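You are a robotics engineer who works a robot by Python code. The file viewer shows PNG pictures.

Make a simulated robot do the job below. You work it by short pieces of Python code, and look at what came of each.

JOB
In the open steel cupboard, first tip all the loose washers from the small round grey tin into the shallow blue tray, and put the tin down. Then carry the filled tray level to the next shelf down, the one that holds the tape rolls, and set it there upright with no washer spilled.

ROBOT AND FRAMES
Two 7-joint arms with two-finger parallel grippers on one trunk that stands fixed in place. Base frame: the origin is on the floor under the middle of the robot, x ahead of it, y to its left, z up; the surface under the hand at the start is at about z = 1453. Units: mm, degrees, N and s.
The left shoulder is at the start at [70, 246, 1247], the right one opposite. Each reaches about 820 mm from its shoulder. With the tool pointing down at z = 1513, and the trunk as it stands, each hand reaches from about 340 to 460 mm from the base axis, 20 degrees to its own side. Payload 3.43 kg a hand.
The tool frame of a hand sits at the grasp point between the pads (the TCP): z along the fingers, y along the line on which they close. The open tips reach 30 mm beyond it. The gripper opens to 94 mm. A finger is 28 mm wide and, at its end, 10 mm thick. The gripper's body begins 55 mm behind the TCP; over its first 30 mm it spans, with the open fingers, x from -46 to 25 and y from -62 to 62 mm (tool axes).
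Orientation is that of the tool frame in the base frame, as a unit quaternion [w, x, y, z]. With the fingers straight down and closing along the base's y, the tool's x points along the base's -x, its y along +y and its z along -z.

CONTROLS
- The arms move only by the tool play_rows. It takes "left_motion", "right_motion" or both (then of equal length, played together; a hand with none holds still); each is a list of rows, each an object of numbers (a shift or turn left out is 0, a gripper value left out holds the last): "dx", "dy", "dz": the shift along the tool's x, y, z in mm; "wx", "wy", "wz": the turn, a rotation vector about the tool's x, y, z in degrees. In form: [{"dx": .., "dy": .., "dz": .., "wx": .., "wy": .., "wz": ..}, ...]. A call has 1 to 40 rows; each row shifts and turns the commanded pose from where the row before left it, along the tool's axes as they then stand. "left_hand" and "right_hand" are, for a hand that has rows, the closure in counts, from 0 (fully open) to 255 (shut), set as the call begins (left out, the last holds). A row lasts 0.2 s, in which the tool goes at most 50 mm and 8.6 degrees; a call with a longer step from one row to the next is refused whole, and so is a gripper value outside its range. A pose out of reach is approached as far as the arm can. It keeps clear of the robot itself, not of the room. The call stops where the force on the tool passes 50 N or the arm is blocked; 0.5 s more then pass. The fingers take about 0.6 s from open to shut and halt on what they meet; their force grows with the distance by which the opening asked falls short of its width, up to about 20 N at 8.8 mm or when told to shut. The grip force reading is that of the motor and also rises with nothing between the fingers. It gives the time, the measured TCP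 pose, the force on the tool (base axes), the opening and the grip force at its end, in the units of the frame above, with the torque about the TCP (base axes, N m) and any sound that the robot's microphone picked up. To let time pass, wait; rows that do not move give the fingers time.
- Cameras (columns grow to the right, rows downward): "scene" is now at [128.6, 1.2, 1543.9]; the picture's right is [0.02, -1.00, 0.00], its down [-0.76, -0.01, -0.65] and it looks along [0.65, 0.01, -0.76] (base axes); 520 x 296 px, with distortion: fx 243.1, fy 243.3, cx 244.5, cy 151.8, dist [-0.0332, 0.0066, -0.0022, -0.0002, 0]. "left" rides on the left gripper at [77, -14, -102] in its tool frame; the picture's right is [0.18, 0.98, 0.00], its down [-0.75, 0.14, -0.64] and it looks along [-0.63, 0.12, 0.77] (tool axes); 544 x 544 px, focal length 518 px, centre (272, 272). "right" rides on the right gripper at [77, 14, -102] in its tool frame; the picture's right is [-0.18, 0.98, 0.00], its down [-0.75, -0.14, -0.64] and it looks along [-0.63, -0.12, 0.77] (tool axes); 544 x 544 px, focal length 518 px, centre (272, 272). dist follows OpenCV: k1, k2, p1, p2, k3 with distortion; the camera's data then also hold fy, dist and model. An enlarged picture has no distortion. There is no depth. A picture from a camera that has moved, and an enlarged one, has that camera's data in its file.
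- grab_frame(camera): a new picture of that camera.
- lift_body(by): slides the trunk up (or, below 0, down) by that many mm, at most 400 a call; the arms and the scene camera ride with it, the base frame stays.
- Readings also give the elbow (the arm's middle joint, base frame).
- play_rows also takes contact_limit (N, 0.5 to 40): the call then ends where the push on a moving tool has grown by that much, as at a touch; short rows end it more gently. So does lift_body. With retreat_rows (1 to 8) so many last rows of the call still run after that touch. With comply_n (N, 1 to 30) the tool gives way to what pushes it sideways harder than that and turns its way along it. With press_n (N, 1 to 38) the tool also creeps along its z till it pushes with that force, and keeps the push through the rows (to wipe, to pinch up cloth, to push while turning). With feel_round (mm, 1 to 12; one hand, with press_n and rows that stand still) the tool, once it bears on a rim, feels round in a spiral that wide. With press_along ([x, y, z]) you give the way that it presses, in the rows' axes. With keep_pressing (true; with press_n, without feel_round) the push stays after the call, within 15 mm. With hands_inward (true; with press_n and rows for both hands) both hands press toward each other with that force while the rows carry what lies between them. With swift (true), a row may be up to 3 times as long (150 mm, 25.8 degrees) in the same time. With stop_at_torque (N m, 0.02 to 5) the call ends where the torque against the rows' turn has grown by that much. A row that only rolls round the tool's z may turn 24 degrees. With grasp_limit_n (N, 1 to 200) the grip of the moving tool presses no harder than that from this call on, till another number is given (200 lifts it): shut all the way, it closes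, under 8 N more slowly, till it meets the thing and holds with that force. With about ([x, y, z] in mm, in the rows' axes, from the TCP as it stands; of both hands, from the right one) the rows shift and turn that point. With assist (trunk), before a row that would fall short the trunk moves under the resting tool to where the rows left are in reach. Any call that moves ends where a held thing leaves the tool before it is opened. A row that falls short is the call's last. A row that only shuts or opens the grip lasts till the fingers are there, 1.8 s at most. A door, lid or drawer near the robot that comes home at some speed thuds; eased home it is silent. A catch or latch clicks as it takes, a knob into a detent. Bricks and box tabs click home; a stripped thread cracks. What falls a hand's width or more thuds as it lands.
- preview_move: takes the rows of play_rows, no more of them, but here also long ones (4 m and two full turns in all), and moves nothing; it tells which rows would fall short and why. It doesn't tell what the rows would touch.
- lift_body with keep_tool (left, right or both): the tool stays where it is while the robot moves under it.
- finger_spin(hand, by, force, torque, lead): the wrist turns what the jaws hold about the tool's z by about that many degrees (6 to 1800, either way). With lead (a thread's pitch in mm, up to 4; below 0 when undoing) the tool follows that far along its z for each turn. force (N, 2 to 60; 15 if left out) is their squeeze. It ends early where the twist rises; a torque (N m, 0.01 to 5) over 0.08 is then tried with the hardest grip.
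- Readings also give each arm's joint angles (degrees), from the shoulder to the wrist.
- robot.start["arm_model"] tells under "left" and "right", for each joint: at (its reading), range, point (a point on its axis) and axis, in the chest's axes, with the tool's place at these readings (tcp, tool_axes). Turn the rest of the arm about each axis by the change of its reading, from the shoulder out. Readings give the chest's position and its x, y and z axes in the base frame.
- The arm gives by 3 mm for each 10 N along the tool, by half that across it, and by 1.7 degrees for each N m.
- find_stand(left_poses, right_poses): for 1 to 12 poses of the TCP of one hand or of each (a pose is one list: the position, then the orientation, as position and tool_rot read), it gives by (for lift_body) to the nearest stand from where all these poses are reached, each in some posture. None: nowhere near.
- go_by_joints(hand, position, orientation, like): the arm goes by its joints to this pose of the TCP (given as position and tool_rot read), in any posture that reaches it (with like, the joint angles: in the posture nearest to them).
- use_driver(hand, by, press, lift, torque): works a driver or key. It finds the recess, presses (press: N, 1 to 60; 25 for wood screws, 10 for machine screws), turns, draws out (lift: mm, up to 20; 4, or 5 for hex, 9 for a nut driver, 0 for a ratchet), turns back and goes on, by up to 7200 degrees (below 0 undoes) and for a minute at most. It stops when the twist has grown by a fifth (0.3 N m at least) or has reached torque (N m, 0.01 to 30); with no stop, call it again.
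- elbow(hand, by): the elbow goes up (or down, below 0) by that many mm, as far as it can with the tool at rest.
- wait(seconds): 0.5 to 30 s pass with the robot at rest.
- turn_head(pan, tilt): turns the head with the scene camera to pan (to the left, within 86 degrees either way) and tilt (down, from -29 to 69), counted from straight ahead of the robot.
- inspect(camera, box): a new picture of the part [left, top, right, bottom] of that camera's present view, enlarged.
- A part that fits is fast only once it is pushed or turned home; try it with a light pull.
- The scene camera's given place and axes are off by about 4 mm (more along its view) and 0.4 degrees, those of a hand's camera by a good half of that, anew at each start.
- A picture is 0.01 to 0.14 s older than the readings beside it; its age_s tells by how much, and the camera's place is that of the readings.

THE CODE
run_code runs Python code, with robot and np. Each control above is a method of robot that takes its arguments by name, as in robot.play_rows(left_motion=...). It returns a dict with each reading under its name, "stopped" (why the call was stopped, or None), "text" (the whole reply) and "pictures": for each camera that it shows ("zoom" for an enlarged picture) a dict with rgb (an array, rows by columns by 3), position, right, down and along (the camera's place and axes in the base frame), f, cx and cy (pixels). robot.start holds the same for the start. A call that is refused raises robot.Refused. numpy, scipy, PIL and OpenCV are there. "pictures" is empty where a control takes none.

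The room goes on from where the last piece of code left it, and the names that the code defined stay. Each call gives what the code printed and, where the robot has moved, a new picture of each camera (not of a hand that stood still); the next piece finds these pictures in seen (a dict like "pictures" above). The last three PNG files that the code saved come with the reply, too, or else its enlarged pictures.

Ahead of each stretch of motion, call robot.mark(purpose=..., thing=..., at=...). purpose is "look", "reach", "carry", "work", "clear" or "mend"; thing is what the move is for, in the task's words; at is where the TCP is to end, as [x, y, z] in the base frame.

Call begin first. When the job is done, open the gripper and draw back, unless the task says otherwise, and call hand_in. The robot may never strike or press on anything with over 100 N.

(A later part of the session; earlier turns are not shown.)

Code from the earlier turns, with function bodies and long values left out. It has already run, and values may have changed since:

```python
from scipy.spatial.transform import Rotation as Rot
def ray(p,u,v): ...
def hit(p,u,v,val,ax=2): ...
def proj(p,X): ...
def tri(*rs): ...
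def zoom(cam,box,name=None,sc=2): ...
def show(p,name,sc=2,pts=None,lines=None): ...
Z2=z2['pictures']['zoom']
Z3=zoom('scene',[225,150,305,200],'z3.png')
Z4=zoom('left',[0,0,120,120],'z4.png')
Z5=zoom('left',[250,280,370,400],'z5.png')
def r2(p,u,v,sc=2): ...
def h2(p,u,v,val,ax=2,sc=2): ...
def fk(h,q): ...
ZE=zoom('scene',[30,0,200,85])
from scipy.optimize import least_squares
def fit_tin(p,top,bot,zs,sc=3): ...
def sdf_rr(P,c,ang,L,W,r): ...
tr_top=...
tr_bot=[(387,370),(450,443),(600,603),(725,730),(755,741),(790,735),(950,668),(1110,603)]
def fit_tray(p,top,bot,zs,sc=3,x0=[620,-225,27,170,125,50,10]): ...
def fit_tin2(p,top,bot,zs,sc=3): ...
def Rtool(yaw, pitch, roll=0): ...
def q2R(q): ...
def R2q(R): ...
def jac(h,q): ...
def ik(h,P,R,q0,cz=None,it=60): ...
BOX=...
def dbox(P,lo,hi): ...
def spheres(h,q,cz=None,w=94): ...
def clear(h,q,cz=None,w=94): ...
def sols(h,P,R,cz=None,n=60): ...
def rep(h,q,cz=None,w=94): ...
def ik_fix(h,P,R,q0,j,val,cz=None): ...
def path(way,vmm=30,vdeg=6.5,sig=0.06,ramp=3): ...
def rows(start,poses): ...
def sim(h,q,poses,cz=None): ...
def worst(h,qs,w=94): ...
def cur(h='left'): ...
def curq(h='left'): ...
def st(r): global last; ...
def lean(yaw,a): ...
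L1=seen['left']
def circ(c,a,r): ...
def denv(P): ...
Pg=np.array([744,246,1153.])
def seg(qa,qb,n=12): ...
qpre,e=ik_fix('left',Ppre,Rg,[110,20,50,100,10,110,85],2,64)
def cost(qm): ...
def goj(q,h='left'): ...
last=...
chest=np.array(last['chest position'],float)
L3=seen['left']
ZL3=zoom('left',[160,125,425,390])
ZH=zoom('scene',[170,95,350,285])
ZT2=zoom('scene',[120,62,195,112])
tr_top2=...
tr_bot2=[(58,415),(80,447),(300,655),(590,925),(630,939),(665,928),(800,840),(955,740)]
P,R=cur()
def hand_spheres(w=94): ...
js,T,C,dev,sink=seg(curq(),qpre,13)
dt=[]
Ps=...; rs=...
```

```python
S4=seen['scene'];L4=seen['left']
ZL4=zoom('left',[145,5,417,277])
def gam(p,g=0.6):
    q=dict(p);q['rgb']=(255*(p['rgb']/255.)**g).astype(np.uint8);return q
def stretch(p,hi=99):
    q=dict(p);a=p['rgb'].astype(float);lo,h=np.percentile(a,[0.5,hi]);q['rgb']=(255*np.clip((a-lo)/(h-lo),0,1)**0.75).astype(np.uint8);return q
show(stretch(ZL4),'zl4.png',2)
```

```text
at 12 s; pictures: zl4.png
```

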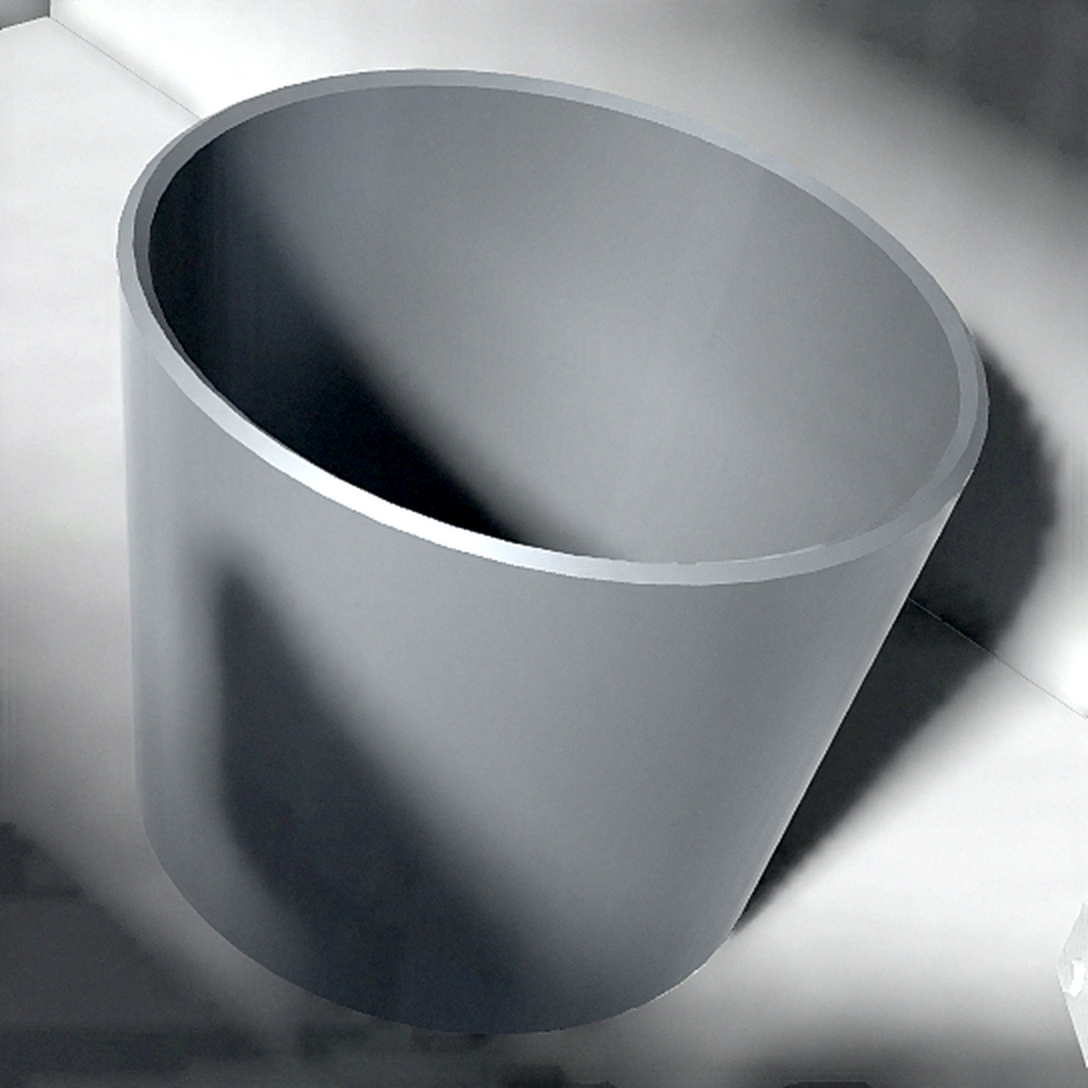

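```python
t4_top=[(117,245),(143,172),(202,121),(310,80),(430,68),(600,91),(900,245),(965,325),(989,410),(960,492),(850,560),(700,585),(550,573),(400,530),(250,449),(160,362)]
t4_bot=[(145,835),(185,905),(280,983),(400,1024),(510,1034),(620,1014),(700,968)]
for z in(1100,1107,1114): print(z,fit_tin2(ZL4,t4_top,t4_bot,z,2))
t2_top=[(460,345),(490,275),(600,200),(800,158),(950,180),(1020,230),(1030,290),(950,380),(820,440),(690,460),(560,440),(480,392)];t2_bot=[(640,745),(710,788),(810,801),(920,785),(1020,738),(1080,670)]
t5_top=[(470,685),(600,671),(700,683),(790,722)];t5_bot=[(235,435),(300,340),(420,283),(555,261),(700,288),(800,350),(835,400)]
def corr(p,e):
    M=np.stack([p['right'],p['down'],p['along']],1);M2=M@Rot.from_rotvec(np.radians(e[3:6])).as_matrix()
    q=dict(p);q['position']=p['position']+M@e[:3];q['right'],q['down'],q['along']=M2.T;return q
P4,R4=cur()
def resid(x):
    es,el=x[0:6],x[6:12];zs=x[12];tin=x[13:18];tr=x[18:25];pt=x[25:].reshape(-1,3)
    S=lambda p:corr(p,es);L=lambda p:corr(p,el)
    r=list(es/[3,3,5,.4,.4,.4])+list(el/[1.6,1.6,2.6,.25,.25,.25])
    for p,top,bot,sc,sg in[(S(ZT2),t2_top,t2_bot,3,1.5),(L(Z5),t5_top,t5_bot,2,1.5),(L(ZL4),t4_top,t4_bot,2,1.0)]:
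        r+=[(np.linalg.norm(h2(p,u,v,zs+tin[4],sc=sc)[:2]-tin[:2])-tin[2])/sg for u,v in top]+[(np.linalg.norm(h2(p,u,v,zs,sc=sc)[:2]-tin[:2])-tin[3])/sg for u,v in bot]
    for p,top,bot,sc,sg in[(S(Z2),tr_top,tr_bot,3,1.5),(L(ZL3),tr_top2,tr_bot2,2,1.5)]:
        r+=[sdf_rr(h2(p,u,v,zs+tr[5],sc=sc),tr[:2],tr[2],tr[3],tr[4],tr[6])/sg for u,v in top]+[sdf_rr(h2(p,u,v,zs,sc=sc),tr[:2],tr[2],tr[3]-2,tr[4]-2,tr[6])/sg for u,v in bot]
    obs=[[(S(Z3),371,214,2),(L(Z4),505,214,2),(L(L1),91,241,2)],[(L(ZL3),723,874,2),(S(Z2),824,697,3)],[(L(ZL3),1012,641,2),(S(Z2),1131,527,3)],[(L(ZL3),803,171,2),(S(Z2),1156,81,3)],[(L(ZL4),50,16,2),(S(ZE),812,745,3)]]
    for X,ob in zip(pt,obs):
        for p,u,v,sc in ob:
            o,d=r2(p,u,v,sc);r+=list(np.cross(X-o,d)/0.9)
    r+=[(pt[0,2]-zs-2)/1.5,(pt[3,2]-zs)/1,(pt[4,2]-zs)/1]
    for uv,X in[((208,227),(13.3,-47.7,30)),((887,348),(13.3,47.7,30)),((819,495),(-13.3,47.7,30))]:
        o,d=r2(L(L4),*uv);r+=list(np.cross(P4+R4@X-o,d)/1.0)
    return np.array(r)
x0=np.r_[np.zeros(12),1107,740,246,44,39.5,69,628,-228,26,168,127,47,9.5,455,-14,1109,525,-218,1125,565,-295,1145,820,-405,1107,820,425,1107]
ba=least_squares(resid,x0);x=ba.x
with np.printoptions(precision=2):
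    print('cost',ba.cost,len(ba.fun));print('es',x[:6],'el',x[6:12]);print('zs',x[12],'tin',x[13:18],'tray',x[18:25]);print(x[25:].reshape(-1,3))
    print(np.sqrt(np.diag(np.linalg.inv(ba.jac.T@ba.jac)))[12:25]); print(ba.fun[-45:])
```

```text
1100 (array([756.4, 250.5,  46.4,  41.1,  72.3]), array([-0.3, -0.4, -0.5,  0. ,  0.7,  0.6, -0.5, -0.3, -0.1,  0.2,  0.1,
        0.3,  0.4,  0.2, -0.1, -0.3,  0.1,  0.3,  0.5, -0.2, -0.3, -0.2,
       -0.1]))
1107 (array([750.2, 246.3,  44.7,  39.6,  69.6]), array([-0.3, -0.4, -0.5,  0. ,  0.6,  0.6, -0.4, -0.3, -0.1,  0.2,  0.1,
        0.3,  0.3,  0.2, -0.1, -0.3,  0.1,  0.3,  0.5, -0.2, -0.3, -0.2,
       -0.1]))
1114 (array([744. , 242.1,  42.9,  38.1,  66.9]), array([-0.3, -0.4, -0.4,  0. ,  0.6,  0.5, -0.4, -0.3, -0.1,  0.2,  0.1,
        0.3,  0.3,  0.2, -0.1, -0.3,  0. ,  0.3,  0.5, -0.2, -0.3, -0.2,
       -0.1]))
cost 9.048356050490014 155
es [ 1.86 -1.45 -3.78  0.24  0.58  0.12] el [ 0.93  0.44 -1.43 -0.13  0.03 -0.17]
zs 1105.3748480382626 tin [751.23 245.71  45.08  39.81  70.67] tray [ 633.96 -236.27   26.03  171.45  130.48   47.66    9.9 ]
[[ 459.64  -18.33 1106.73]
 [ 535.43 -233.11 1119.72]
 [ 575.77 -314.67 1141.07]
 [ 838.33 -425.14 1105.29]
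 [ 838.81  427.04 1105.11]]
[2.07 1.96 1.16 0.47 0.82 1.01 2.62 2.23 0.34 1.53 1.49 0.64 1.59]
[-0.27  0.31 -0.21  0.89 -0.5   0.46 -0.52  0.26 -0.37 -0.06 -0.09  0.03
  0.05  0.11 -0.01 -0.04 -0.07  0.04  0.03  0.08 -0.03  0.07 -0.1   0.29
 -0.06  0.18 -0.27 -0.44  0.21 -0.27  0.25 -0.1   0.31 -0.43 -0.08 -0.26
  0.3   0.23  0.5  -0.14 -0.01 -0.21 -0.19  0.59 -0.08]
at 12 s; pictures: none, as the robot has not moved
```

```python
ES,EL=x[:6].copy(),x[6:12].copy();ZS=x[12];TIN=x[13:18].copy();TRAY=x[18:25].copy()
BOX.update({'sh1':([422,-430,1078],[850,450,1105.5]),'back':([835,-430,0],[850,450,2000]),'catch':([424,-66,1105],[436,-14,1136])})
Rg=Rtool(40,12);Pg=np.array([TIN[0],TIN[1],ZS+43.5])-1*Rg[:,2]
Pa=Pg-56*Rg[:,2]
for q3 in (55,70,85,100):
    q,e=ik_fix('left',Pg,Rg,curq(),2,q3);rep('left',q)
def play(ps,h='left',**kw):
    rw=rows(cur(h),ps)
    pv=robot.preview_move(**{h+'_motion':rw})['text']
    if 'every row is in reach' not in pv: print('NOT RUN',pv);return None
    qs=sim(h,curq(h),ps)
    r=robot.play_rows(**{h+'_motion':rw},**kw);global last;last={**last,**r}
    print('\n'.join(l for l in r['text'].split('\n') if not l.startswith(('right_','chest axes','head','trunk'))))
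    print('aim',ps[-1][0],'pred',end=' ');rep(h,qs[-1]);print('now',end=' ');rep(h,curq(h));return r
robot.mark(purpose='reach',thing='small round grey tin',at=Pg.tolist())
r=play(path([cur(),(Pa,Rg)],vmm=16,ramp=2))
```

```text
[104  17  55  67   7  91  82] tcp [ 750  245 1149] elb [ 350  309 1299] {'hand': (11, 'sh1'), 'arm': (28, 'sh1')}
[95 21 70 67 -7 96 74] tcp [ 750  245 1149] elb [ 350  326 1265] {'hand': (11, 'sh1'), 'arm': (28, 'sh1')}
[ 87  23  85  67 -19  99  65] tcp [ 750  245 1149] elb [ 347  333 1230] {'hand': (11, 'sh1'), 'arm': (28, 'sh1')}
[ 78  23 100  67 -31 100  58] tcp [ 750  245 1149] elb [ 343  332 1194] {'hand': (11, 'sh1'), 'arm': (22, 'sh1')}
time: 13.7
left_position: [709.6, 209.9, 1160.4]
left_tool_rot: [-0.218, 0.73, 0.268, 0.59]
left_force: [0.0, 0.7, -0.3]
left_ft_torque: [0.0, -0.02, 0.02]
left_gripper_width: 94.0
left_finger_force: 0.0
left_joint angles: [101.6, 21.1, 65.3, 77.9, -6.7, 107.8, 72.8]
left_elbow: [347.6, 325.6, 1292.2]
left joints allow a turn about the tool's z of: [280.0, -130.0]
chest position: [0.5, 0.6, 1248.3]
stops so far: 1
aim [ 708.5  209.9 1160.7] pred [101  21  66  78  -7 108  73] tcp [ 709  210 1161] elb [ 347  327 1292] {'hand': (23, 'sh1'), 'arm': (37, 'dl')}
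now [102  21  65  78  -7 108  73] tcp [ 709  210 1161] elb [ 347  326 1293] {'hand': (23, 'sh1'), 'arm': (38, 'dl')}
at 14 s; pictures: scene, left
```

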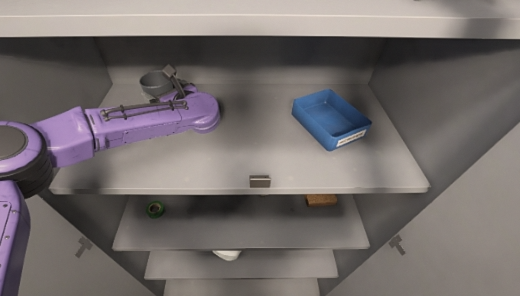

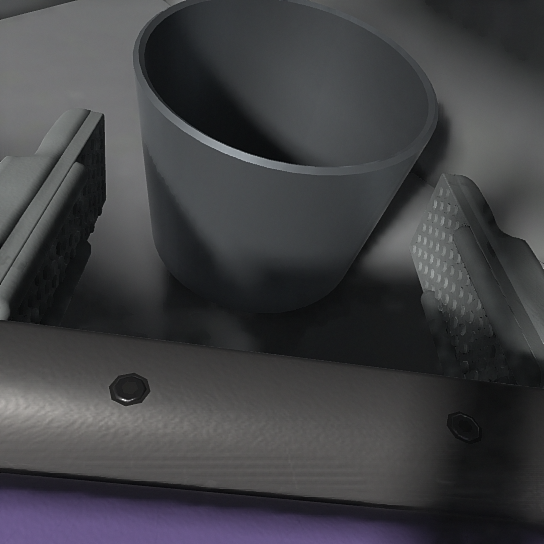

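```python
L5=corr(seen['left'],EL)
def tin_lines(c=None):
    c=TIN[:2] if c is None else c
    return [circ(np.r_[c,ZS+TIN[4]],[0,0,1],TIN[2]),circ(np.r_[c,ZS],[0,0,1],TIN[3])]
show(stretch(L5),'l5.png',2,lines=tin_lines())
P,R=cur();print(R.T@(np.r_[TIN[:2],ZS+55]-P))
```

```text
[11.5 -0.3 53.7]
at 14 s; pictures: l5.png
```

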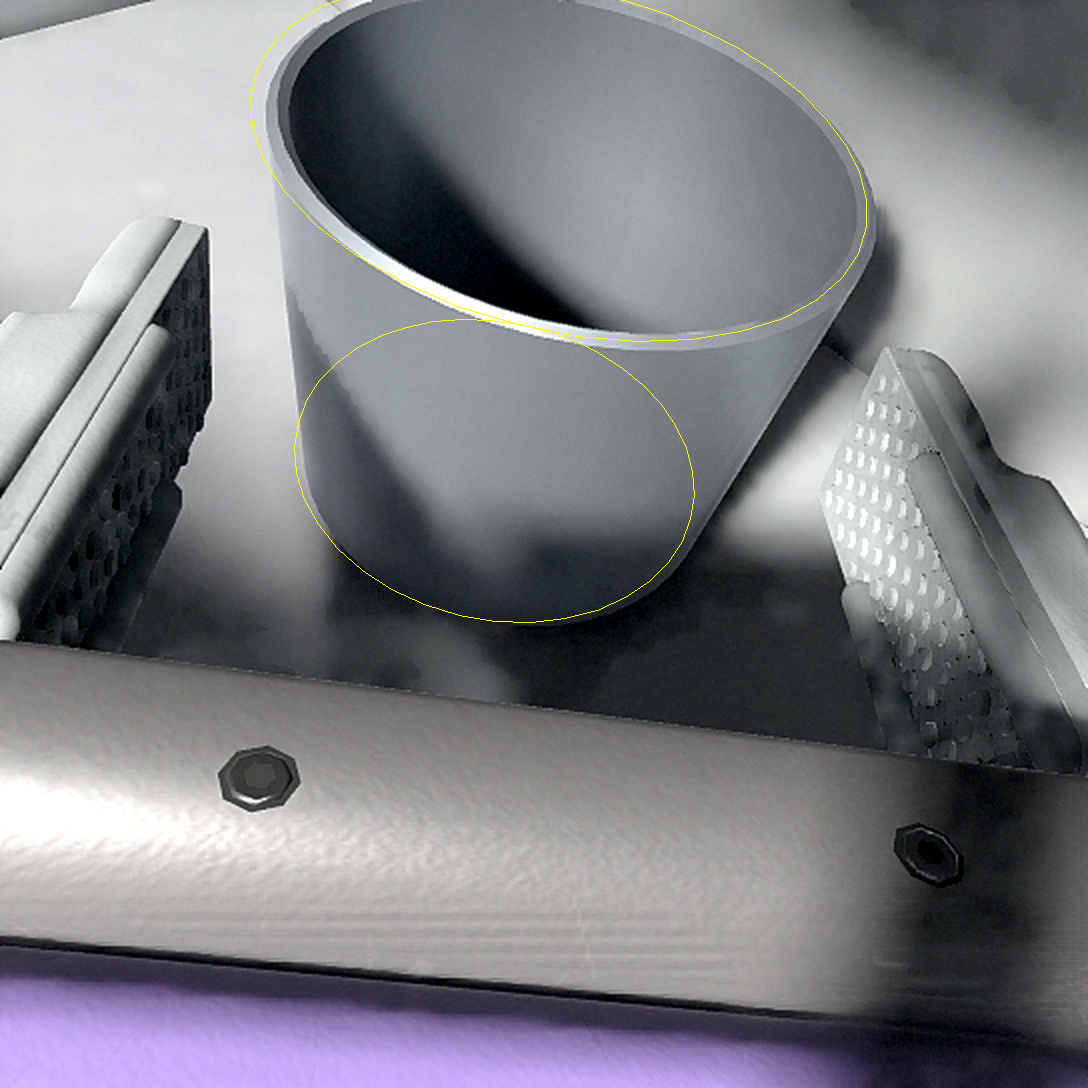

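```python
g=robot.grab_frame(camera='left');L5b=corr(g['pictures']['left'],EL)
print(g['text'],L5b['position'],L5['position'],np.abs(L5b['rgb'].astype(float)-L5['rgb']).mean())
from scipy.ndimage import map_coordinates
top=[(266,115),(280,55),(333,2),(640,7),(760,65),(845,145),(876,220),(855,282),(780,335),(660,351),(550,342),(450,312),(350,252),(290,185)]
bot=[(310,490),(340,545),(560,626),(620,610),(670,575)]
for z in (1101,1103,1105.4,1108):
    t,f=fit_tin2(L5,top,bot,z,2);print(z,t,R.T@(np.r_[t[:2],z+55]-P))
print(f)
t,f=fit_tin2(L5,top,bot,1104,2)
show(stretch(L5b),'l5.png',2,lines=[circ(np.r_[t[:2],1104+t[4]],[0,0,1],t[2]),circ(np.r_[t[:2],1104],[0,0,1],t[3])]+[np.array([P+R@[xx,yy,30],P+R@[xx,yy,85]]) for xx in(-13.3,13.3) for yy in(-47.7,47.7)])
```

```text
taken [ 635.6  164.1 1256.7] [ 635.6  164.1 1256.7] 1.9950788909313726
1101 [754.1 245.9  46.2  40.2  72.9] [ 7.7  1.5 56.9]
1103 [752.6 244.8  45.6  39.7  71.9] [ 9.2  1.3 54.6]
1105.4 [750.7 243.6  44.9  39.1  70.8] [11.1  1.  52. ]
1108 [748.8 242.2  44.1  38.4  69.6] [13.2  0.8 49.1]
[-0.9 -0.3  1.8  0.5 -0.6 -1.  -0.2 -0.   0.4  0.1  0.5  0.6 -0.1 -0.8
 -0.3 -0.3 -0.1  0.2  0.4]
at 14 s; pictures: l5.png
```

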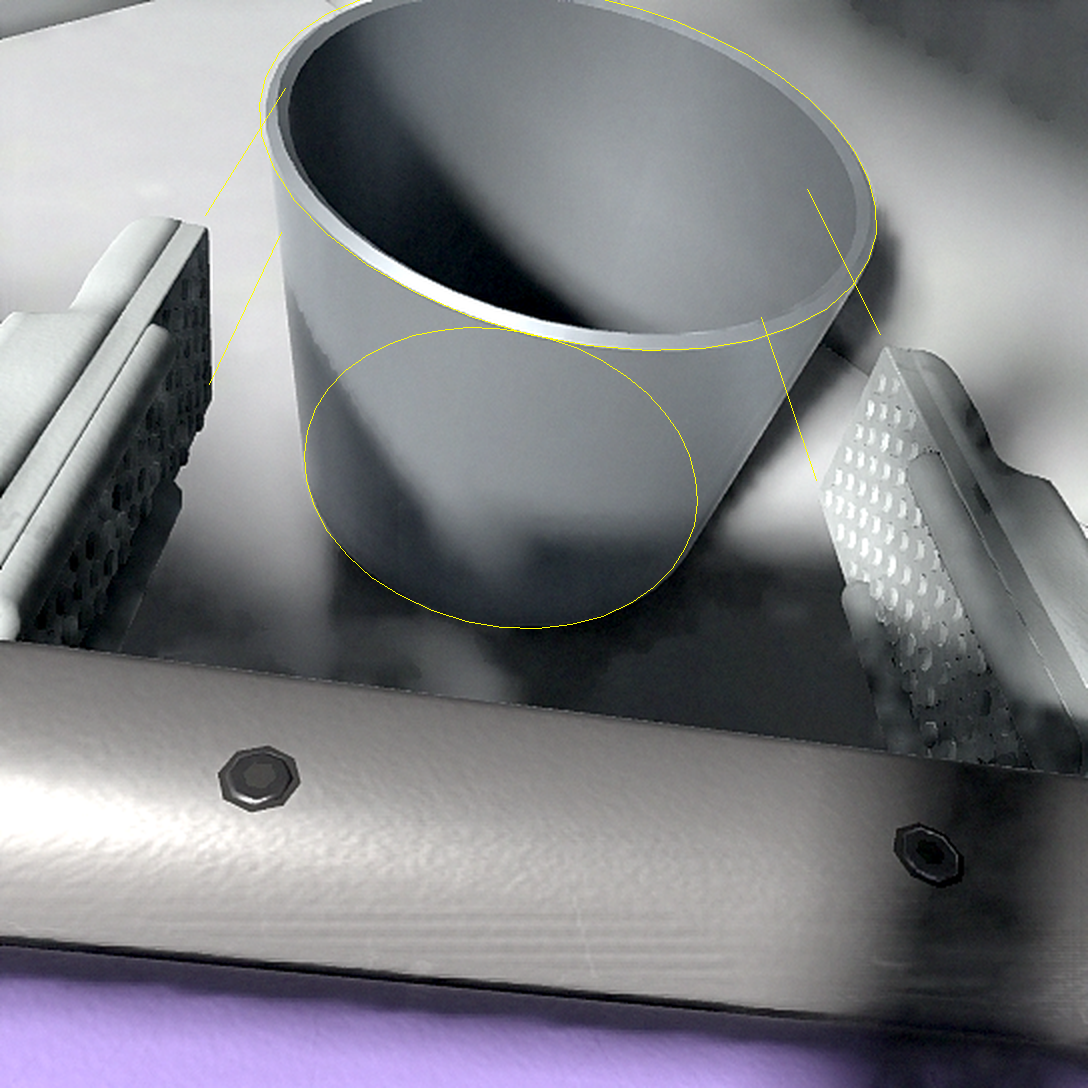

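```python
P,R=cur();Pg=P+R@[0,0.9,52.5]
robot.mark(purpose='reach',thing='small round grey tin',at=Pg.tolist())
r=play(path([(P,R),(P+R@[0,0.9,18],R),(Pg,R)],vmm=8,ramp=1),contact_limit=5)
```

```text
time: 16.4
left_position: [748.6, 242.0, 1149.6]
left_tool_rot: [-0.218, 0.73, 0.267, 0.591]
left_force: [0.2, -0.9, -0.1]
left_ft_torque: [0.02, 0.02, -0.01]
left_gripper_width: 94.0
left_finger_force: 0.1
left_joint angles: [96.9, 20.7, 67.9, 66.9, -5.2, 96.7, 74.3]
left_elbow: [349.4, 325.2, 1271.0]
left joints allow a turn about the tool's z of: [280.0, -120.0]
chest position: [0.3, 0.6, 1248.3]
stops so far: 1
aim [ 749.3  242.5 1149.4] pred [97 20 68 66 -5 97 74] tcp [ 749  243 1149] elb [ 351  322 1270] {'hand': (11, 'sh1'), 'arm': (29, 'sh1')}
now [97 21 68 67 -5 97 74] tcp [ 748  243 1150] elb [ 350  323 1271] {'hand': (12, 'sh1'), 'arm': (30, 'sh1')}
at 16 s; pictures: scene, left
```

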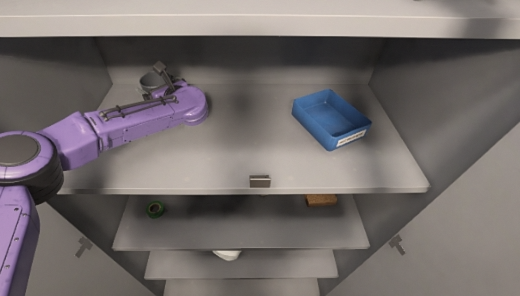

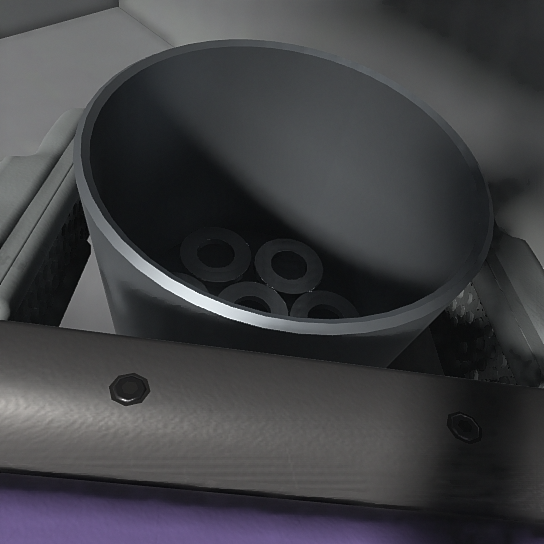

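```python
L6=corr(seen['left'],EL)
Pgrasp,Rgrasp=cur()
robot.mark(purpose='reach',thing='small round grey tin',at=Pgrasp.tolist())
st(robot.play_rows(left_motion=[{},{},{},{}],left_hand=255))
L7=corr(robot.grab_frame(camera='left')['pictures']['left'],EL)
show(stretch(L7),'l7.png',2,lines=tin_lines([750.7,243.6]))
```

```text
time: 17.5
left_position: [748.3, 241.8, 1149.7]
left_tool_rot: [-0.218, 0.73, 0.268, 0.589]
left_force: [-0.4, 0.3, -0.1]
left_mean force: [0.47, -0.09, 0.18]
left_ft_torque: [0.02, 0.01, 0.0]
left_gripper_width: 90.0
left_finger_force: 19.7
left_joint angles: [97.0, 20.7, 67.8, 67.1, -5.2, 96.8, 74.2]
left_elbow: [349.4, 325.2, 1271.0]
right_position: [494.0, -283.7, 1489.0]
right_tool_rot: [0.001, 0.0, 1.0, 0.0]
right_force: [-0.1, -0.5, 0.2]
right_mean force: [-0.06, -0.03, 0.01]
right_ft_torque: [0.0, 0.04, -0.03]
right_gripper_width: 93.9
right_finger_force: 0.0
right_joint angles: [157.1, -0.5, -10.5, 40.8, 115.9, 158.5, 103.5]
right_elbow: [212.0, -247.0, 1502.0]
left joints allow a turn about the tool's z of: [280.0, -120.0]
trunk travel left (down, up): [-827.0, 13.0]
chest position: [0.4, 0.4, 1248.4]
chest axes: [[1.0, 0.0, -0.0002], [0.0, 1.0, 0.0001], [0.0002, -0.0001, 1.0]]
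head pan, tilt: [0.0, 48.0]
stops so far: 1
at 18 s; pictures: scene, left, l7.png
```

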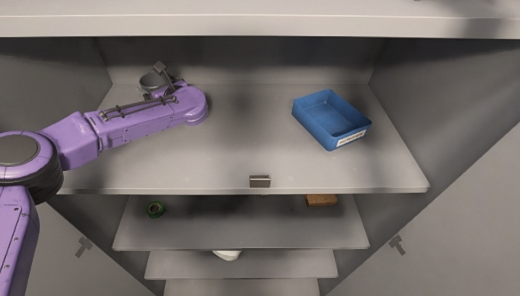

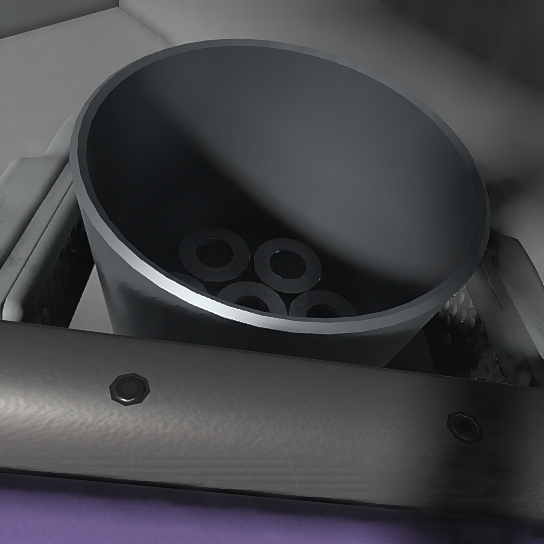

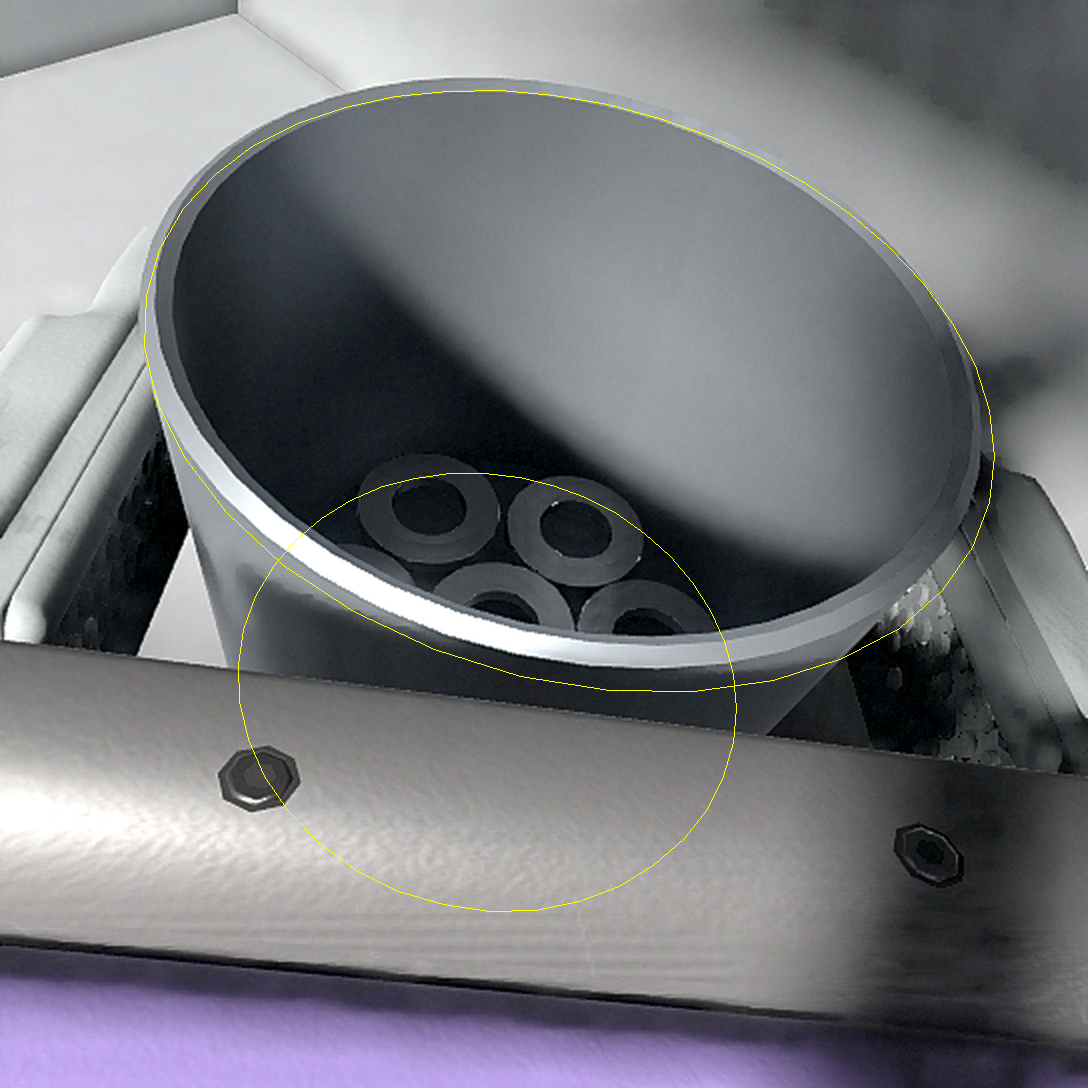

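```python
Pgrasp,Rgrasp=cur()
top=[(139,305),(165,207),(250,129),(360,89),(480,77),(620,93),(850,208),(950,325),(981,440),(960,530),(870,622),(760,660),(650,668),(520,652),(400,613),(280,545),(180,437)]
def fit_rim(p,top,sc=2):
    f=lambda x:[np.linalg.norm(h2(p,u,v,x[2],sc=sc)[:2]-x[:2])-45.0 for u,v in top]
    r=least_squares(f,[750,244,1176]);return r.x,r.fun
c,f=fit_rim(L7,top);print(c,f)
rim_t=Rgrasp.T@(c-Pgrasp);ax_t=Rgrasp.T@[0,0,1];print(rim_t,ax_t*100)
C=TRAY[:2];a=np.radians(TRAY[2]);U=np.array([np.cos(a),np.sin(a),0]);V=np.array([-np.sin(a),np.cos(a),0]);ZR=ZS+TRAY[5]
def tin_pts(P,R):
    c=P+R@rim_t;a=R@ax_t
    return np.vstack([circ(c-a*71*t,a,45-5.3*t) for t in np.linspace(0,1,8)])
def d_tray(X):
    sd=np.array([sdf_rr(p,C,TRAY[2],TRAY[3],TRAY[4],TRAY[6]) for p in X])
    return np.hypot(np.maximum(np.abs(sd+1.5)-1.5,0),np.maximum(X[:,2]-ZR,0))
H=hand_spheres(90)
def tray_clear(P,R): return (d_tray(H[:,:3]@R.T+P)-H[:,3]).min().round(),d_tray(tin_pts(P,R)).min().round()
def lip_off(R):
    a=R@ax_t;d=np.array([0,0,-1.])+a*a[2];d/=np.linalg.norm(d);return R@rim_t+45*d
YP=-30
def pour_pose(phi):
    R=Rtool(YP,12,phi)
    zl=np.interp(phi,[40,60,80,90,105,120,142],[56,41,27,22,16,12,9])
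    ul=np.interp(phi,[40,90,142],[8,22,22])
    lip=np.r_[C,ZR+zl]+ul*U+4*V
    return lip-lip_off(R),R
way=[cur(),(Pgrasp+[-5,-8,28],Rgrasp),(np.array([700,60,1215.]),Rtool(8,12)),(np.array([690,-110,1226.]),Rtool(-22,12,0)),pour_pose(40)]
ps=path(way,vmm=26,vdeg=6.5,sig=0.04,ramp=4)
qs=sim('left',curq(),ps);print(len(ps),worst('left',qs[2:]),[tray_clear(*p) for p in ps[-10:]])
for q in qs[::4]+qs[-1:]:rep('left',q)
q=qs[-1]
for phi in (40,60,80,90,100,110,120,130,142):
    P,R=pour_pose(phi);q,e=ik('left',P,R,q);a=R@ax_t
    print(phi,'tilt',np.degrees(np.arccos(a[2])).round(),'az',np.degrees(np.arctan2(a[1],a[0])).round(),[float(v) for v in tray_clear(P,R)],end=' ');rep('left',q)
```

```text
[ 751.3  245.6 1176.8] [-0.2  0.1 -0.  -0.2  0.   0.8 -0.3 -0.5 -0.3  0.1  0.5  0.3  0.1 -0.
 -0.1 -0.  -0.2]
[27.5 -1.  -1.1] [ 97.8  -0.3 -21. ]
26 {'hand': ((31, 'back'), 0), 'arm': ((36, 'dl'), 3)} [(np.float64(51.0), np.float64(28.0)), (np.float64(48.0), np.float64(25.0)), (np.float64(43.0), np.float64(21.0)), (np.float64(36.0), np.float64(17.0)), (np.float64(31.0), np.float64(14.0)), (np.float64(26.0), np.float64(12.0)), (np.float64(21.0), np.float64(12.0)), (np.float64(19.0), np.float64(12.0)), (np.float64(17.0), np.float64(13.0)), (np.float64(17.0), np.float64(13.0))]
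[97 20 68 67 -5 97 74] tcp [ 748  241 1152] elb [ 350  322 1272] {'hand': (14, 'sh1'), 'arm': (32, 'sh1')}
[101  21  69  76  -4  97  72] tcp [ 732  190 1187] elb [ 346  327 1294] {'hand': (45, 'back'), 'arm': (37, 'dl')}
[103  21  74  85  -3  88  72] tcp [ 709   95 1207] elb [ 346  324 1301] {'hand': (69, 'sh1'), 'arm': (40, 'dl')}
[100  16  79  85   0  74  71] tcp [ 696   -4 1219] elb [ 353  301 1293] {'hand': (75, 'top'), 'arm': (61, 'dl')}
[97  9 84 76  6 55 68] tcp [ 690 -100 1225] elb [ 359  260 1281] {'hand': (69, 'top'), 'arm': (85, 'top')}
[101   2  78  72  10  48  54] tcp [ 676 -151 1220] elb [ 357  229 1296] {'hand': (65, 'sh1'), 'arm': (74, 'top')}
[104  -3  72  69  14  43  43] tcp [ 665 -183 1216] elb [ 351  204 1311] {'hand': (54, 'sh1'), 'arm': (62, 'top')}
[105  -3  72  69  14  42  42] tcp [ 665 -184 1216] elb [ 351  202 1312] {'hand': (53, 'sh1'), 'arm': (61, 'top')}
40 tilt 39.0 az -125.0 [17.0, 13.0] [105  -3  72  69  14  42  42] tcp [ 665 -184 1216] elb [ 351  202 1312] {'hand': (53, 'sh1'), 'arm': (61, 'top')}
60 tilt 58.0 az -127.0 [18.0, 12.0] [110  -6  65  67  18  39  30] tcp [ 669 -187 1218] elb [ 343  189 1332] {'hand': (50, 'sh1'), 'arm': (45, 'top')}
80 tilt 78.0 az -130.0 [14.0, 17.0] [114 -10  58  65  22  36  18] tcp [ 669 -194 1218] elb [ 333  171 1349] {'hand': (47, 'sh1'), 'arm': (33, 'top')}
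90 tilt 87.0 az -132.0 [15.0, 24.0] [116 -13  54  64  23  34  12] tcp [ 668 -198 1219] elb [ 326  160 1357] {'hand': (48, 'sh1'), 'arm': (27, 'top')}
100 tilt 97.0 az -134.0 [15.0, 30.0] [119 -15  51  64  25  33   6] tcp [ 663 -204 1219] elb [ 318  149 1365] {'hand': (48, 'sh1'), 'arm': (23, 'top')}
110 tilt 106.0 az -137.0 [16.0, 36.0] [122 -18  47  64  27  32   1] tcp [ 658 -210 1219] elb [ 310  137 1372] {'hand': (49, 'sh1'), 'arm': (21, 'top')}
120 tilt 116.0 az -140.0 [18.0, 37.0] [124 -21  44  64  28  31  -4] tcp [ 652 -216 1218] elb [ 300  125 1378] {'hand': (51, 'sh1'), 'arm': (21, 'top')}
130 tilt 125.0 az -144.0 [21.0, 35.0] [126 -23  42  65  29  31 -11] tcp [ 646 -222 1217] elb [ 292  115 1383] {'hand': (54, 'sh1'), 'arm': (23, 'top')}
142 tilt 135.0 az -151.0 [15.0, 32.0] [126 -23  43  66  28  33 -24] tcp [ 638 -226 1214] elb [ 291  115 1384] {'hand': (51, 'sh1'), 'arm': (25, 'top')}
at 18 s; pictures: none, as the robot has not moved
```

```python
Pp0,Rp0=pour_pose(40);Rp0=Rtool(YP,12,25);Pp0=Pp0+[0,0,6]
robot.mark(purpose='carry',thing='small round grey tin',at=Pp0.tolist())
r=play(path([cur(),(Pgrasp+[-14,-16,45],Rgrasp)],vmm=14,ramp=2))
qp0,e=ik_fix('left',Pp0,Rp0,[90,2,92,70,10,50,35],2,98)
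js,T,Cc,dev,sink=seg(curq(),qp0,15);print(Cc,dev,sink)
for q in js:
    p,R,_,_=fk('left',q);p=p+chest;print(p,np.degrees(np.arccos((R@ax_t)[2])).round(),[float(v) for v in tray_clear(p,R)],tin_pts(p,R)[:,0].max().round())
rep('left',qp0);q=qp0
for phi in (40,60,80,100,120,142):
    q,e=ik('left',*pour_pose(phi),q);rep('left',q)
```

```text
time: 19.2
left_position: [735.7, 226.8, 1195.0]
left_tool_rot: [-0.218, 0.73, 0.268, 0.589]
left_force: [0.2, -0.4, -0.8]
left_ft_torque: [0.0, 0.0, 0.01]
left_gripper_width: 90.0
left_finger_force: 20.0
left_joint angles: [102.6, 20.8, 68.0, 71.3, -3.2, 101.6, 69.7]
left_elbow: [348.6, 323.4, 1297.4]
left joints allow a turn about the tool's z of: [280.0, -130.0]
chest position: [0.6, 0.5, 1248.3]
stops so far: 1
aim [ 734.3  225.8 1194.7] pred [102  21  68  71  -4 102  70] tcp [ 734  226 1195] elb [ 346  324 1298] {'hand': (39, 'back'), 'arm': (40, 'dl')}
now [103  21  68  71  -3 102  70] tcp [ 735  226 1196] elb [ 346  324 1299] {'hand': (39, 'back'), 'arm': (40, 'dl')}
[38.7 36.4 36.4 38.6 42.9 44.6 43.8 43.8 44.5 46.  48.3 51.4 55.3 60.
 65.5] 42.301854526224375 7.84018983805845
code32:8: RuntimeWarning: invalid value encountered in arccos
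  p,R,_,_=fk('left',q);p=p+chest;print(p,np.degrees(np.arccos((R@ax_t)[2])).round(),[float(v) for v in tray_clear(p,R)],tin_pts(p,R)[:,0].max().round())
[ 735.1  225.9 1196.3] nan [247.0, 337.0] 783.0
[ 740.1  195.3 1194. ] 3.0 [229.0, 308.0] 789.0
[ 743.5  164.3 1192. ] 6.0 [211.0, 278.0] 794.0
[ 745.2  133.  1190.3] 8.0 [193.0, 247.0] 796.0
[ 745.2  101.6 1189.1] 11.0 [167.0, 216.0] 797.0
[ 743.5   70.2 1188.5] 13.0 [142.0, 185.0] 796.0
[ 740.3   39.  1188.5] 15.0 [118.0, 155.0] 792.0
[ 735.4    8.2 1189.2] 16.0 [96.0, 125.0] 787.0
[ 729.   -22.1 1190.8] 18.0 [71.0, 96.0] 780.0
[ 721.2  -51.7 1193.4] 19.0 [46.0, 68.0] 772.0
[ 712.1  -80.4 1196.9] 20.0 [25.0, 41.0] 762.0
[ 701.7 -108.2 1201.5] 21.0 [14.0, 17.0] 750.0
[ 690.3 -134.8 1207.2] 22.0 [17.0, 0.0] 739.0
[ 677.9 -160.1 1214. ] 23.0 [22.0, 8.0] 729.0
[ 664.7 -184.  1221.9] 24.0 [21.0, 21.0] 718.0
[86 -1 98 69  4 50 29] tcp [ 665 -184 1222] elb [ 358  210 1231] {'hand': (65, 'sh1'), 'arm': (66, 'catch')}
[89 -1 93 69  6 49 20] tcp [ 665 -184 1216] elb [ 359  212 1245] {'hand': (53, 'sh1'), 'arm': (67, 'catch')}
[94 -2 86 67 10 46  7] tcp [ 669 -187 1218] elb [ 358  206 1268] {'hand': (50, 'sh1'), 'arm': (76, 'catch')}
[100  -4  79  65  14  43  -6] tcp [ 669 -194 1218] elb [ 354  196 1290] {'hand': (47, 'sh1'), 'arm': (79, 'top')}
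[105  -7  72  64  17  42 -18] tcp [ 663 -204 1219] elb [ 347  181 1312] {'hand': (48, 'sh1'), 'arm': (61, 'top')}
[110 -11  65  64  20  41 -31] tcp [ 652 -216 1218] elb [ 337  165 1332] {'hand': (51, 'sh1'), 'arm': (46, 'top')}
[116 -15  58  66  22  41 -43] tcp [ 638 -226 1214] elb [ 323  148 1354] {'hand': (51, 'sh1'), 'arm': (34, 'top')}
at 19 s; pictures: scene, left
```

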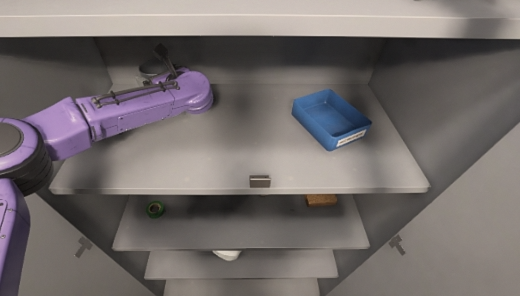

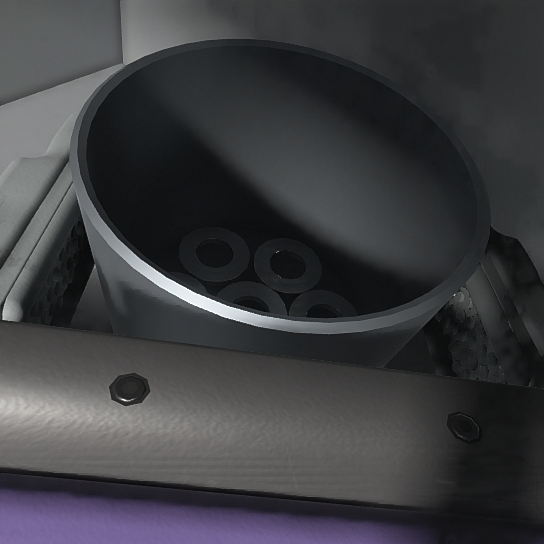

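```python
Pp0=np.array([664,-180,1248.]);Rp0=Rtool(YP,12,12)
qp0,e=ik_fix('left',Pp0,Rp0,qp0,2,100)
js,T,Cc,dev,sink=seg(curq(),qp0,29);print(Cc.min(),dev,sink)
tc=[]
for q in js:
    p,R,_,_=fk('left',q);p=p+chest;tc.append(min(tray_clear(p,R)))
print(min(tc));rep('left',qp0)
if min(tc)>=16 and Cc.min()>25:
    robot.mark(purpose='carry',thing='small round grey tin',at=Pp0.tolist())
    r=goj(qp0)
    ZP=zoom('scene',[250,55,400,165],'zp.png',3)
    def tray_lines(c=None,z=None,ang=None):
        c=C if c is None else c;z=ZS if z is None else z;a=np.radians(TRAY[2] if ang is None else ang)
        u=np.array([np.cos(a),np.sin(a),0]);v=np.array([-np.sin(a),np.cos(a),0]);L,W,rr=TRAY[3],TRAY[4],TRAY[6];pts=[]
        for k,(su,sv) in enumerate([(1,1),(-1,1),(-1,-1),(1,-1)]):
            for t in np.linspace(k*np.pi/2,(k+1)*np.pi/2,6): pts.append(np.r_[c,z]+u*(su*(L/2-rr)+rr*np.cos(t))+v*(sv*(W/2-rr)+rr*np.sin(t)))
        pts=np.array(pts+pts[:1]);return [pts+[0,0,TRAY[5]],pts]
    L8=corr(robot.grab_frame(camera='left')['pictures']['left'],EL);show(stretch(L8),'l8.png',2,lines=tray_lines())
```

```text
36.37862711943308 42.53550909763965 1.5357769507509147
21.0
[ 88  -1 100  69   8  52  39] tcp [ 664 -180 1248] elb [ 359  213 1241] {'hand': (45, 'top'), 'arm': (82, 'top')}
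time: 20.9
left_position: [664.2, -180.6, 1247.9]
left_tool_rot: [0.098, 0.727, -0.276, 0.622]
left_force: [-0.7, 1.5, -1.8]
left_ft_torque: [-0.01, 0.02, -0.01]
left_gripper_width: 90.0
left_finger_force: 19.7
left_joint angles: [96.5, -0.4, 88.4, 69.1, 13.3, 48.1, 50.4]
left_elbow: [359.6, 216.4, 1278.4]
right_position: [494.2, -282.5, 1488.3]
right_tool_rot: [0.001, -0.001, 1.0, 0.0]
right_force: [0.0, -1.3, -1.1]
right_ft_torque: [-0.02, -0.01, 0.0]
right_gripper_width: 93.9
right_finger_force: 0.0
right_joint angles: [157.2, -0.5, -10.5, 40.9, 116.1, 158.2, 103.8]
right_elbow: [209.0, -246.9, 1505.1]
trunk travel left (down, up): [-827.0, 13.0]
chest position: [0.8, 0.8, 1248.6]
chest axes: [[1.0, 0.0001, -0.0006], [-0.0001, 1.0, -0.0003], [0.0006, 0.0003, 1.0]]
head pan, tilt: [0.0, 48.0]
stops so far: 1
[96  0 88 69 13 48 50] tcp [ 664 -180 1249] elb [ 358  215 1280] {'hand': (44, 'top'), 'arm': (79, 'top')}
at 21 s; pictures: scene, left, zp.png, l8.png
```

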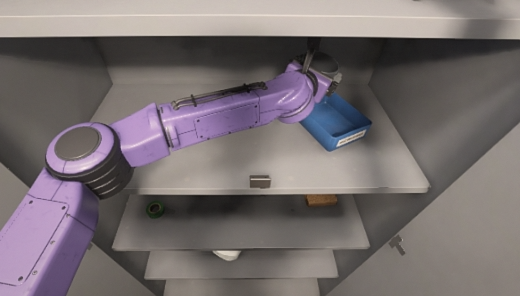

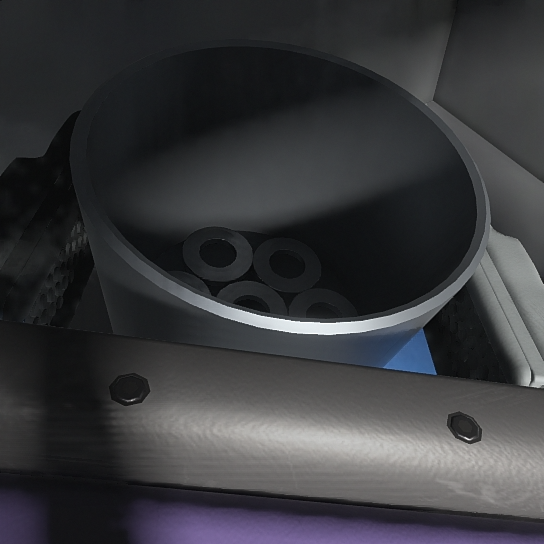

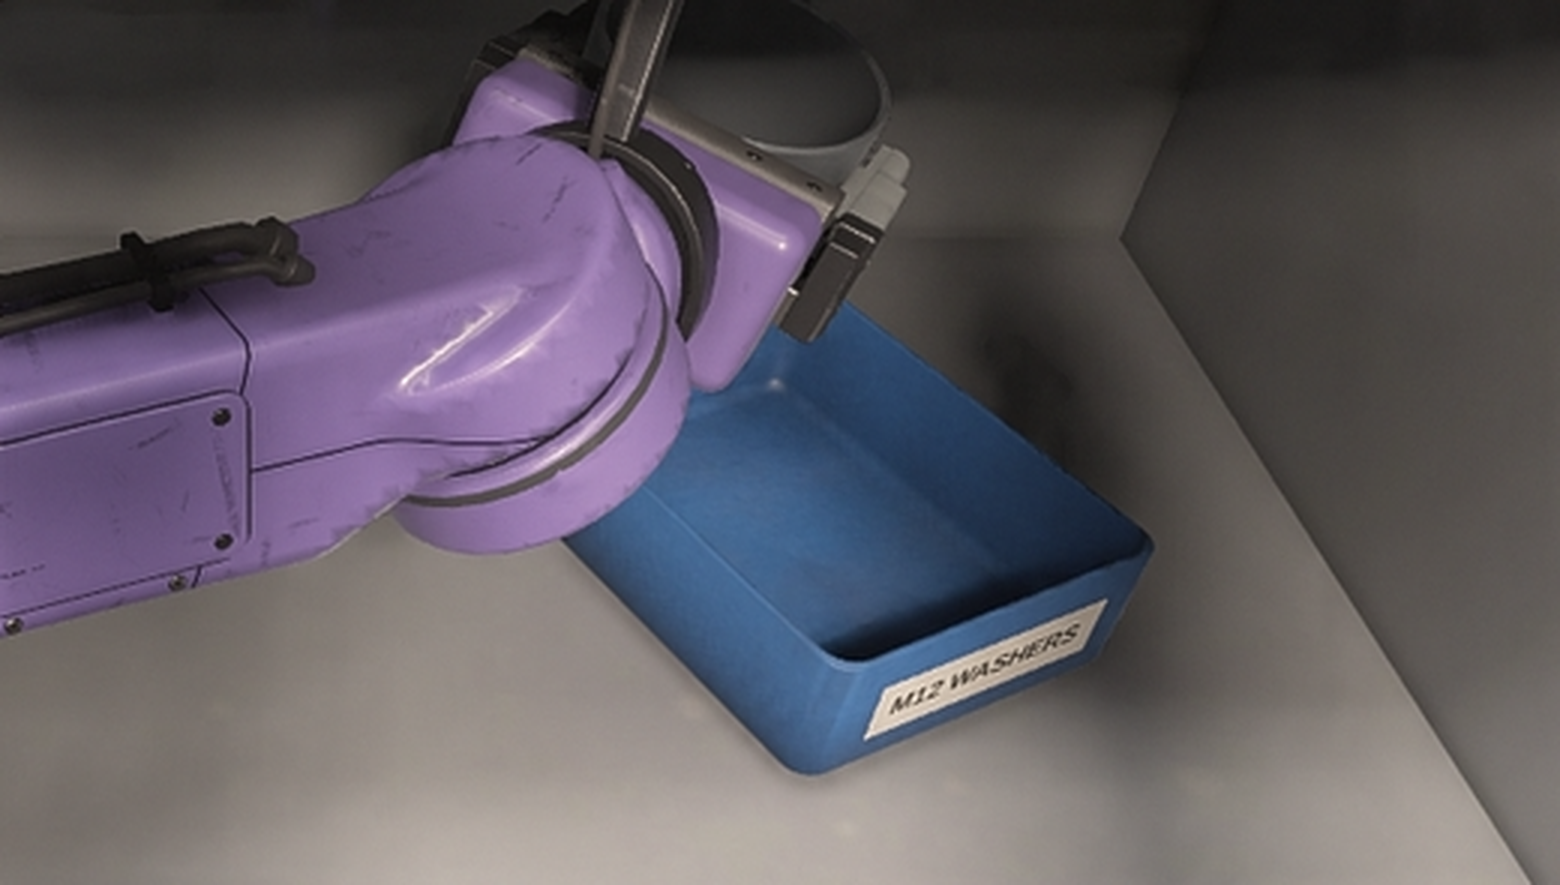

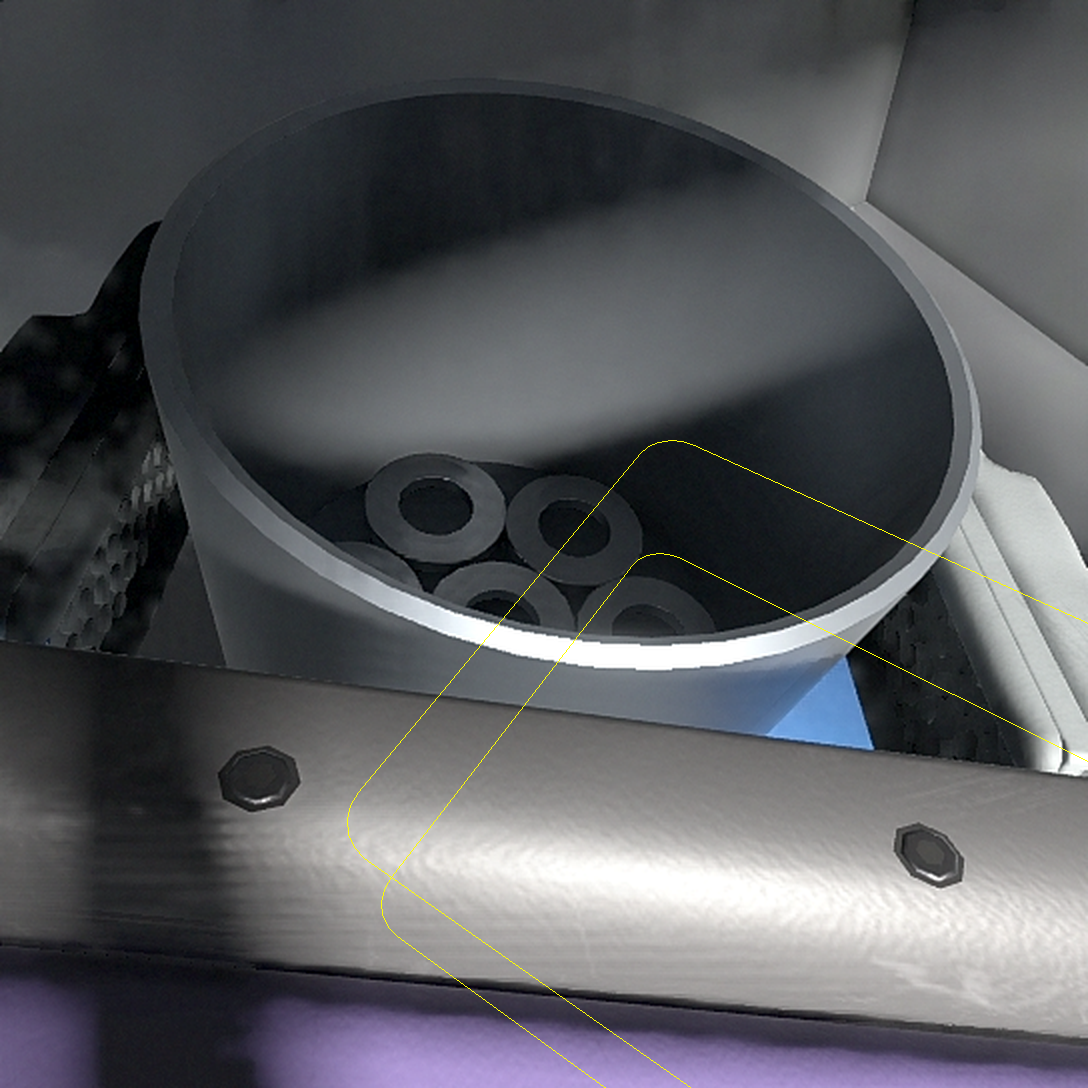

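```python
Pq,Rq=pour_pose(45)
ps=path([cur(),(Pq+[0,0,6],Rq),pour_pose(60),pour_pose(80)],vmm=10,vdeg=5,sig=0.08,ramp=3)
print([min(tray_clear(*p)) for p in ps][-12:],worst('left',sim('left',curq(),ps)))
robot.mark(purpose='work',thing='tip the washers from the tin into the blue tray',at=pour_pose(142)[0].tolist())
r=play(ps)
ZP=corr(zoom('scene',[250,55,400,165]),ES);P,R=cur();lip=P+lip_off(R)
show(stretch(ZP),'zp.png',3,lines=tray_lines()[:1]+[np.array([lip,[lip[0],lip[1],ZS+3]]),circ(P+R@rim_t,R@ax_t,45)])
L8=corr(robot.grab_frame(camera='left')['pictures']['left'],EL);show(stretch(L8),'l8.png',2,lines=tray_lines()[:1]+[np.array([lip,[lip[0],lip[1],ZS+3]])])
```

```text
[np.float64(27.0), np.float64(23.0), np.float64(20.0), np.float64(18.0), np.float64(15.0), np.float64(13.0), np.float64(12.0), np.float64(12.0), np.float64(14.0), np.float64(14.0), np.float64(14.0), np.float64(14.0)] {'hand': ((45, 'top'), 0), 'arm': ((43, 'top'), 16)}
time: 24.8
left_position: [669.2, -193.0, 1218.5]
left_tool_rot: [0.265, -0.445, 0.638, -0.57]
left_force: [0.0, -0.3, -1.1]
left_ft_torque: [-0.01, 0.01, -0.01]
left_gripper_width: 90.0
left_finger_force: 19.8
left_joint angles: [110.8, -8.0, 62.9, 65.0, 19.9, 37.4, 11.7]
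left_elbow: [340.2, 180.1, 1334.6]
left joints allow a turn about the tool's z of: [60.0, -220.0]
chest position: [0.6, 0.2, 1248.7]
stops so far: 1
aim [ 668.9 -193.6 1218.2] pred [110  -8  63  65  20  38  11] tcp [ 669 -194 1218] elb [ 340  180 1334] {'hand': (47, 'sh1'), 'arm': (43, 'top')}
now [111  -8  63  65  20  37  12] tcp [ 669 -193 1220] elb [ 340  180 1336] {'hand': (48, 'sh1'), 'arm': (41, 'top')}
at 25 s; pictures: scene, left, zp.png, l8.png
```

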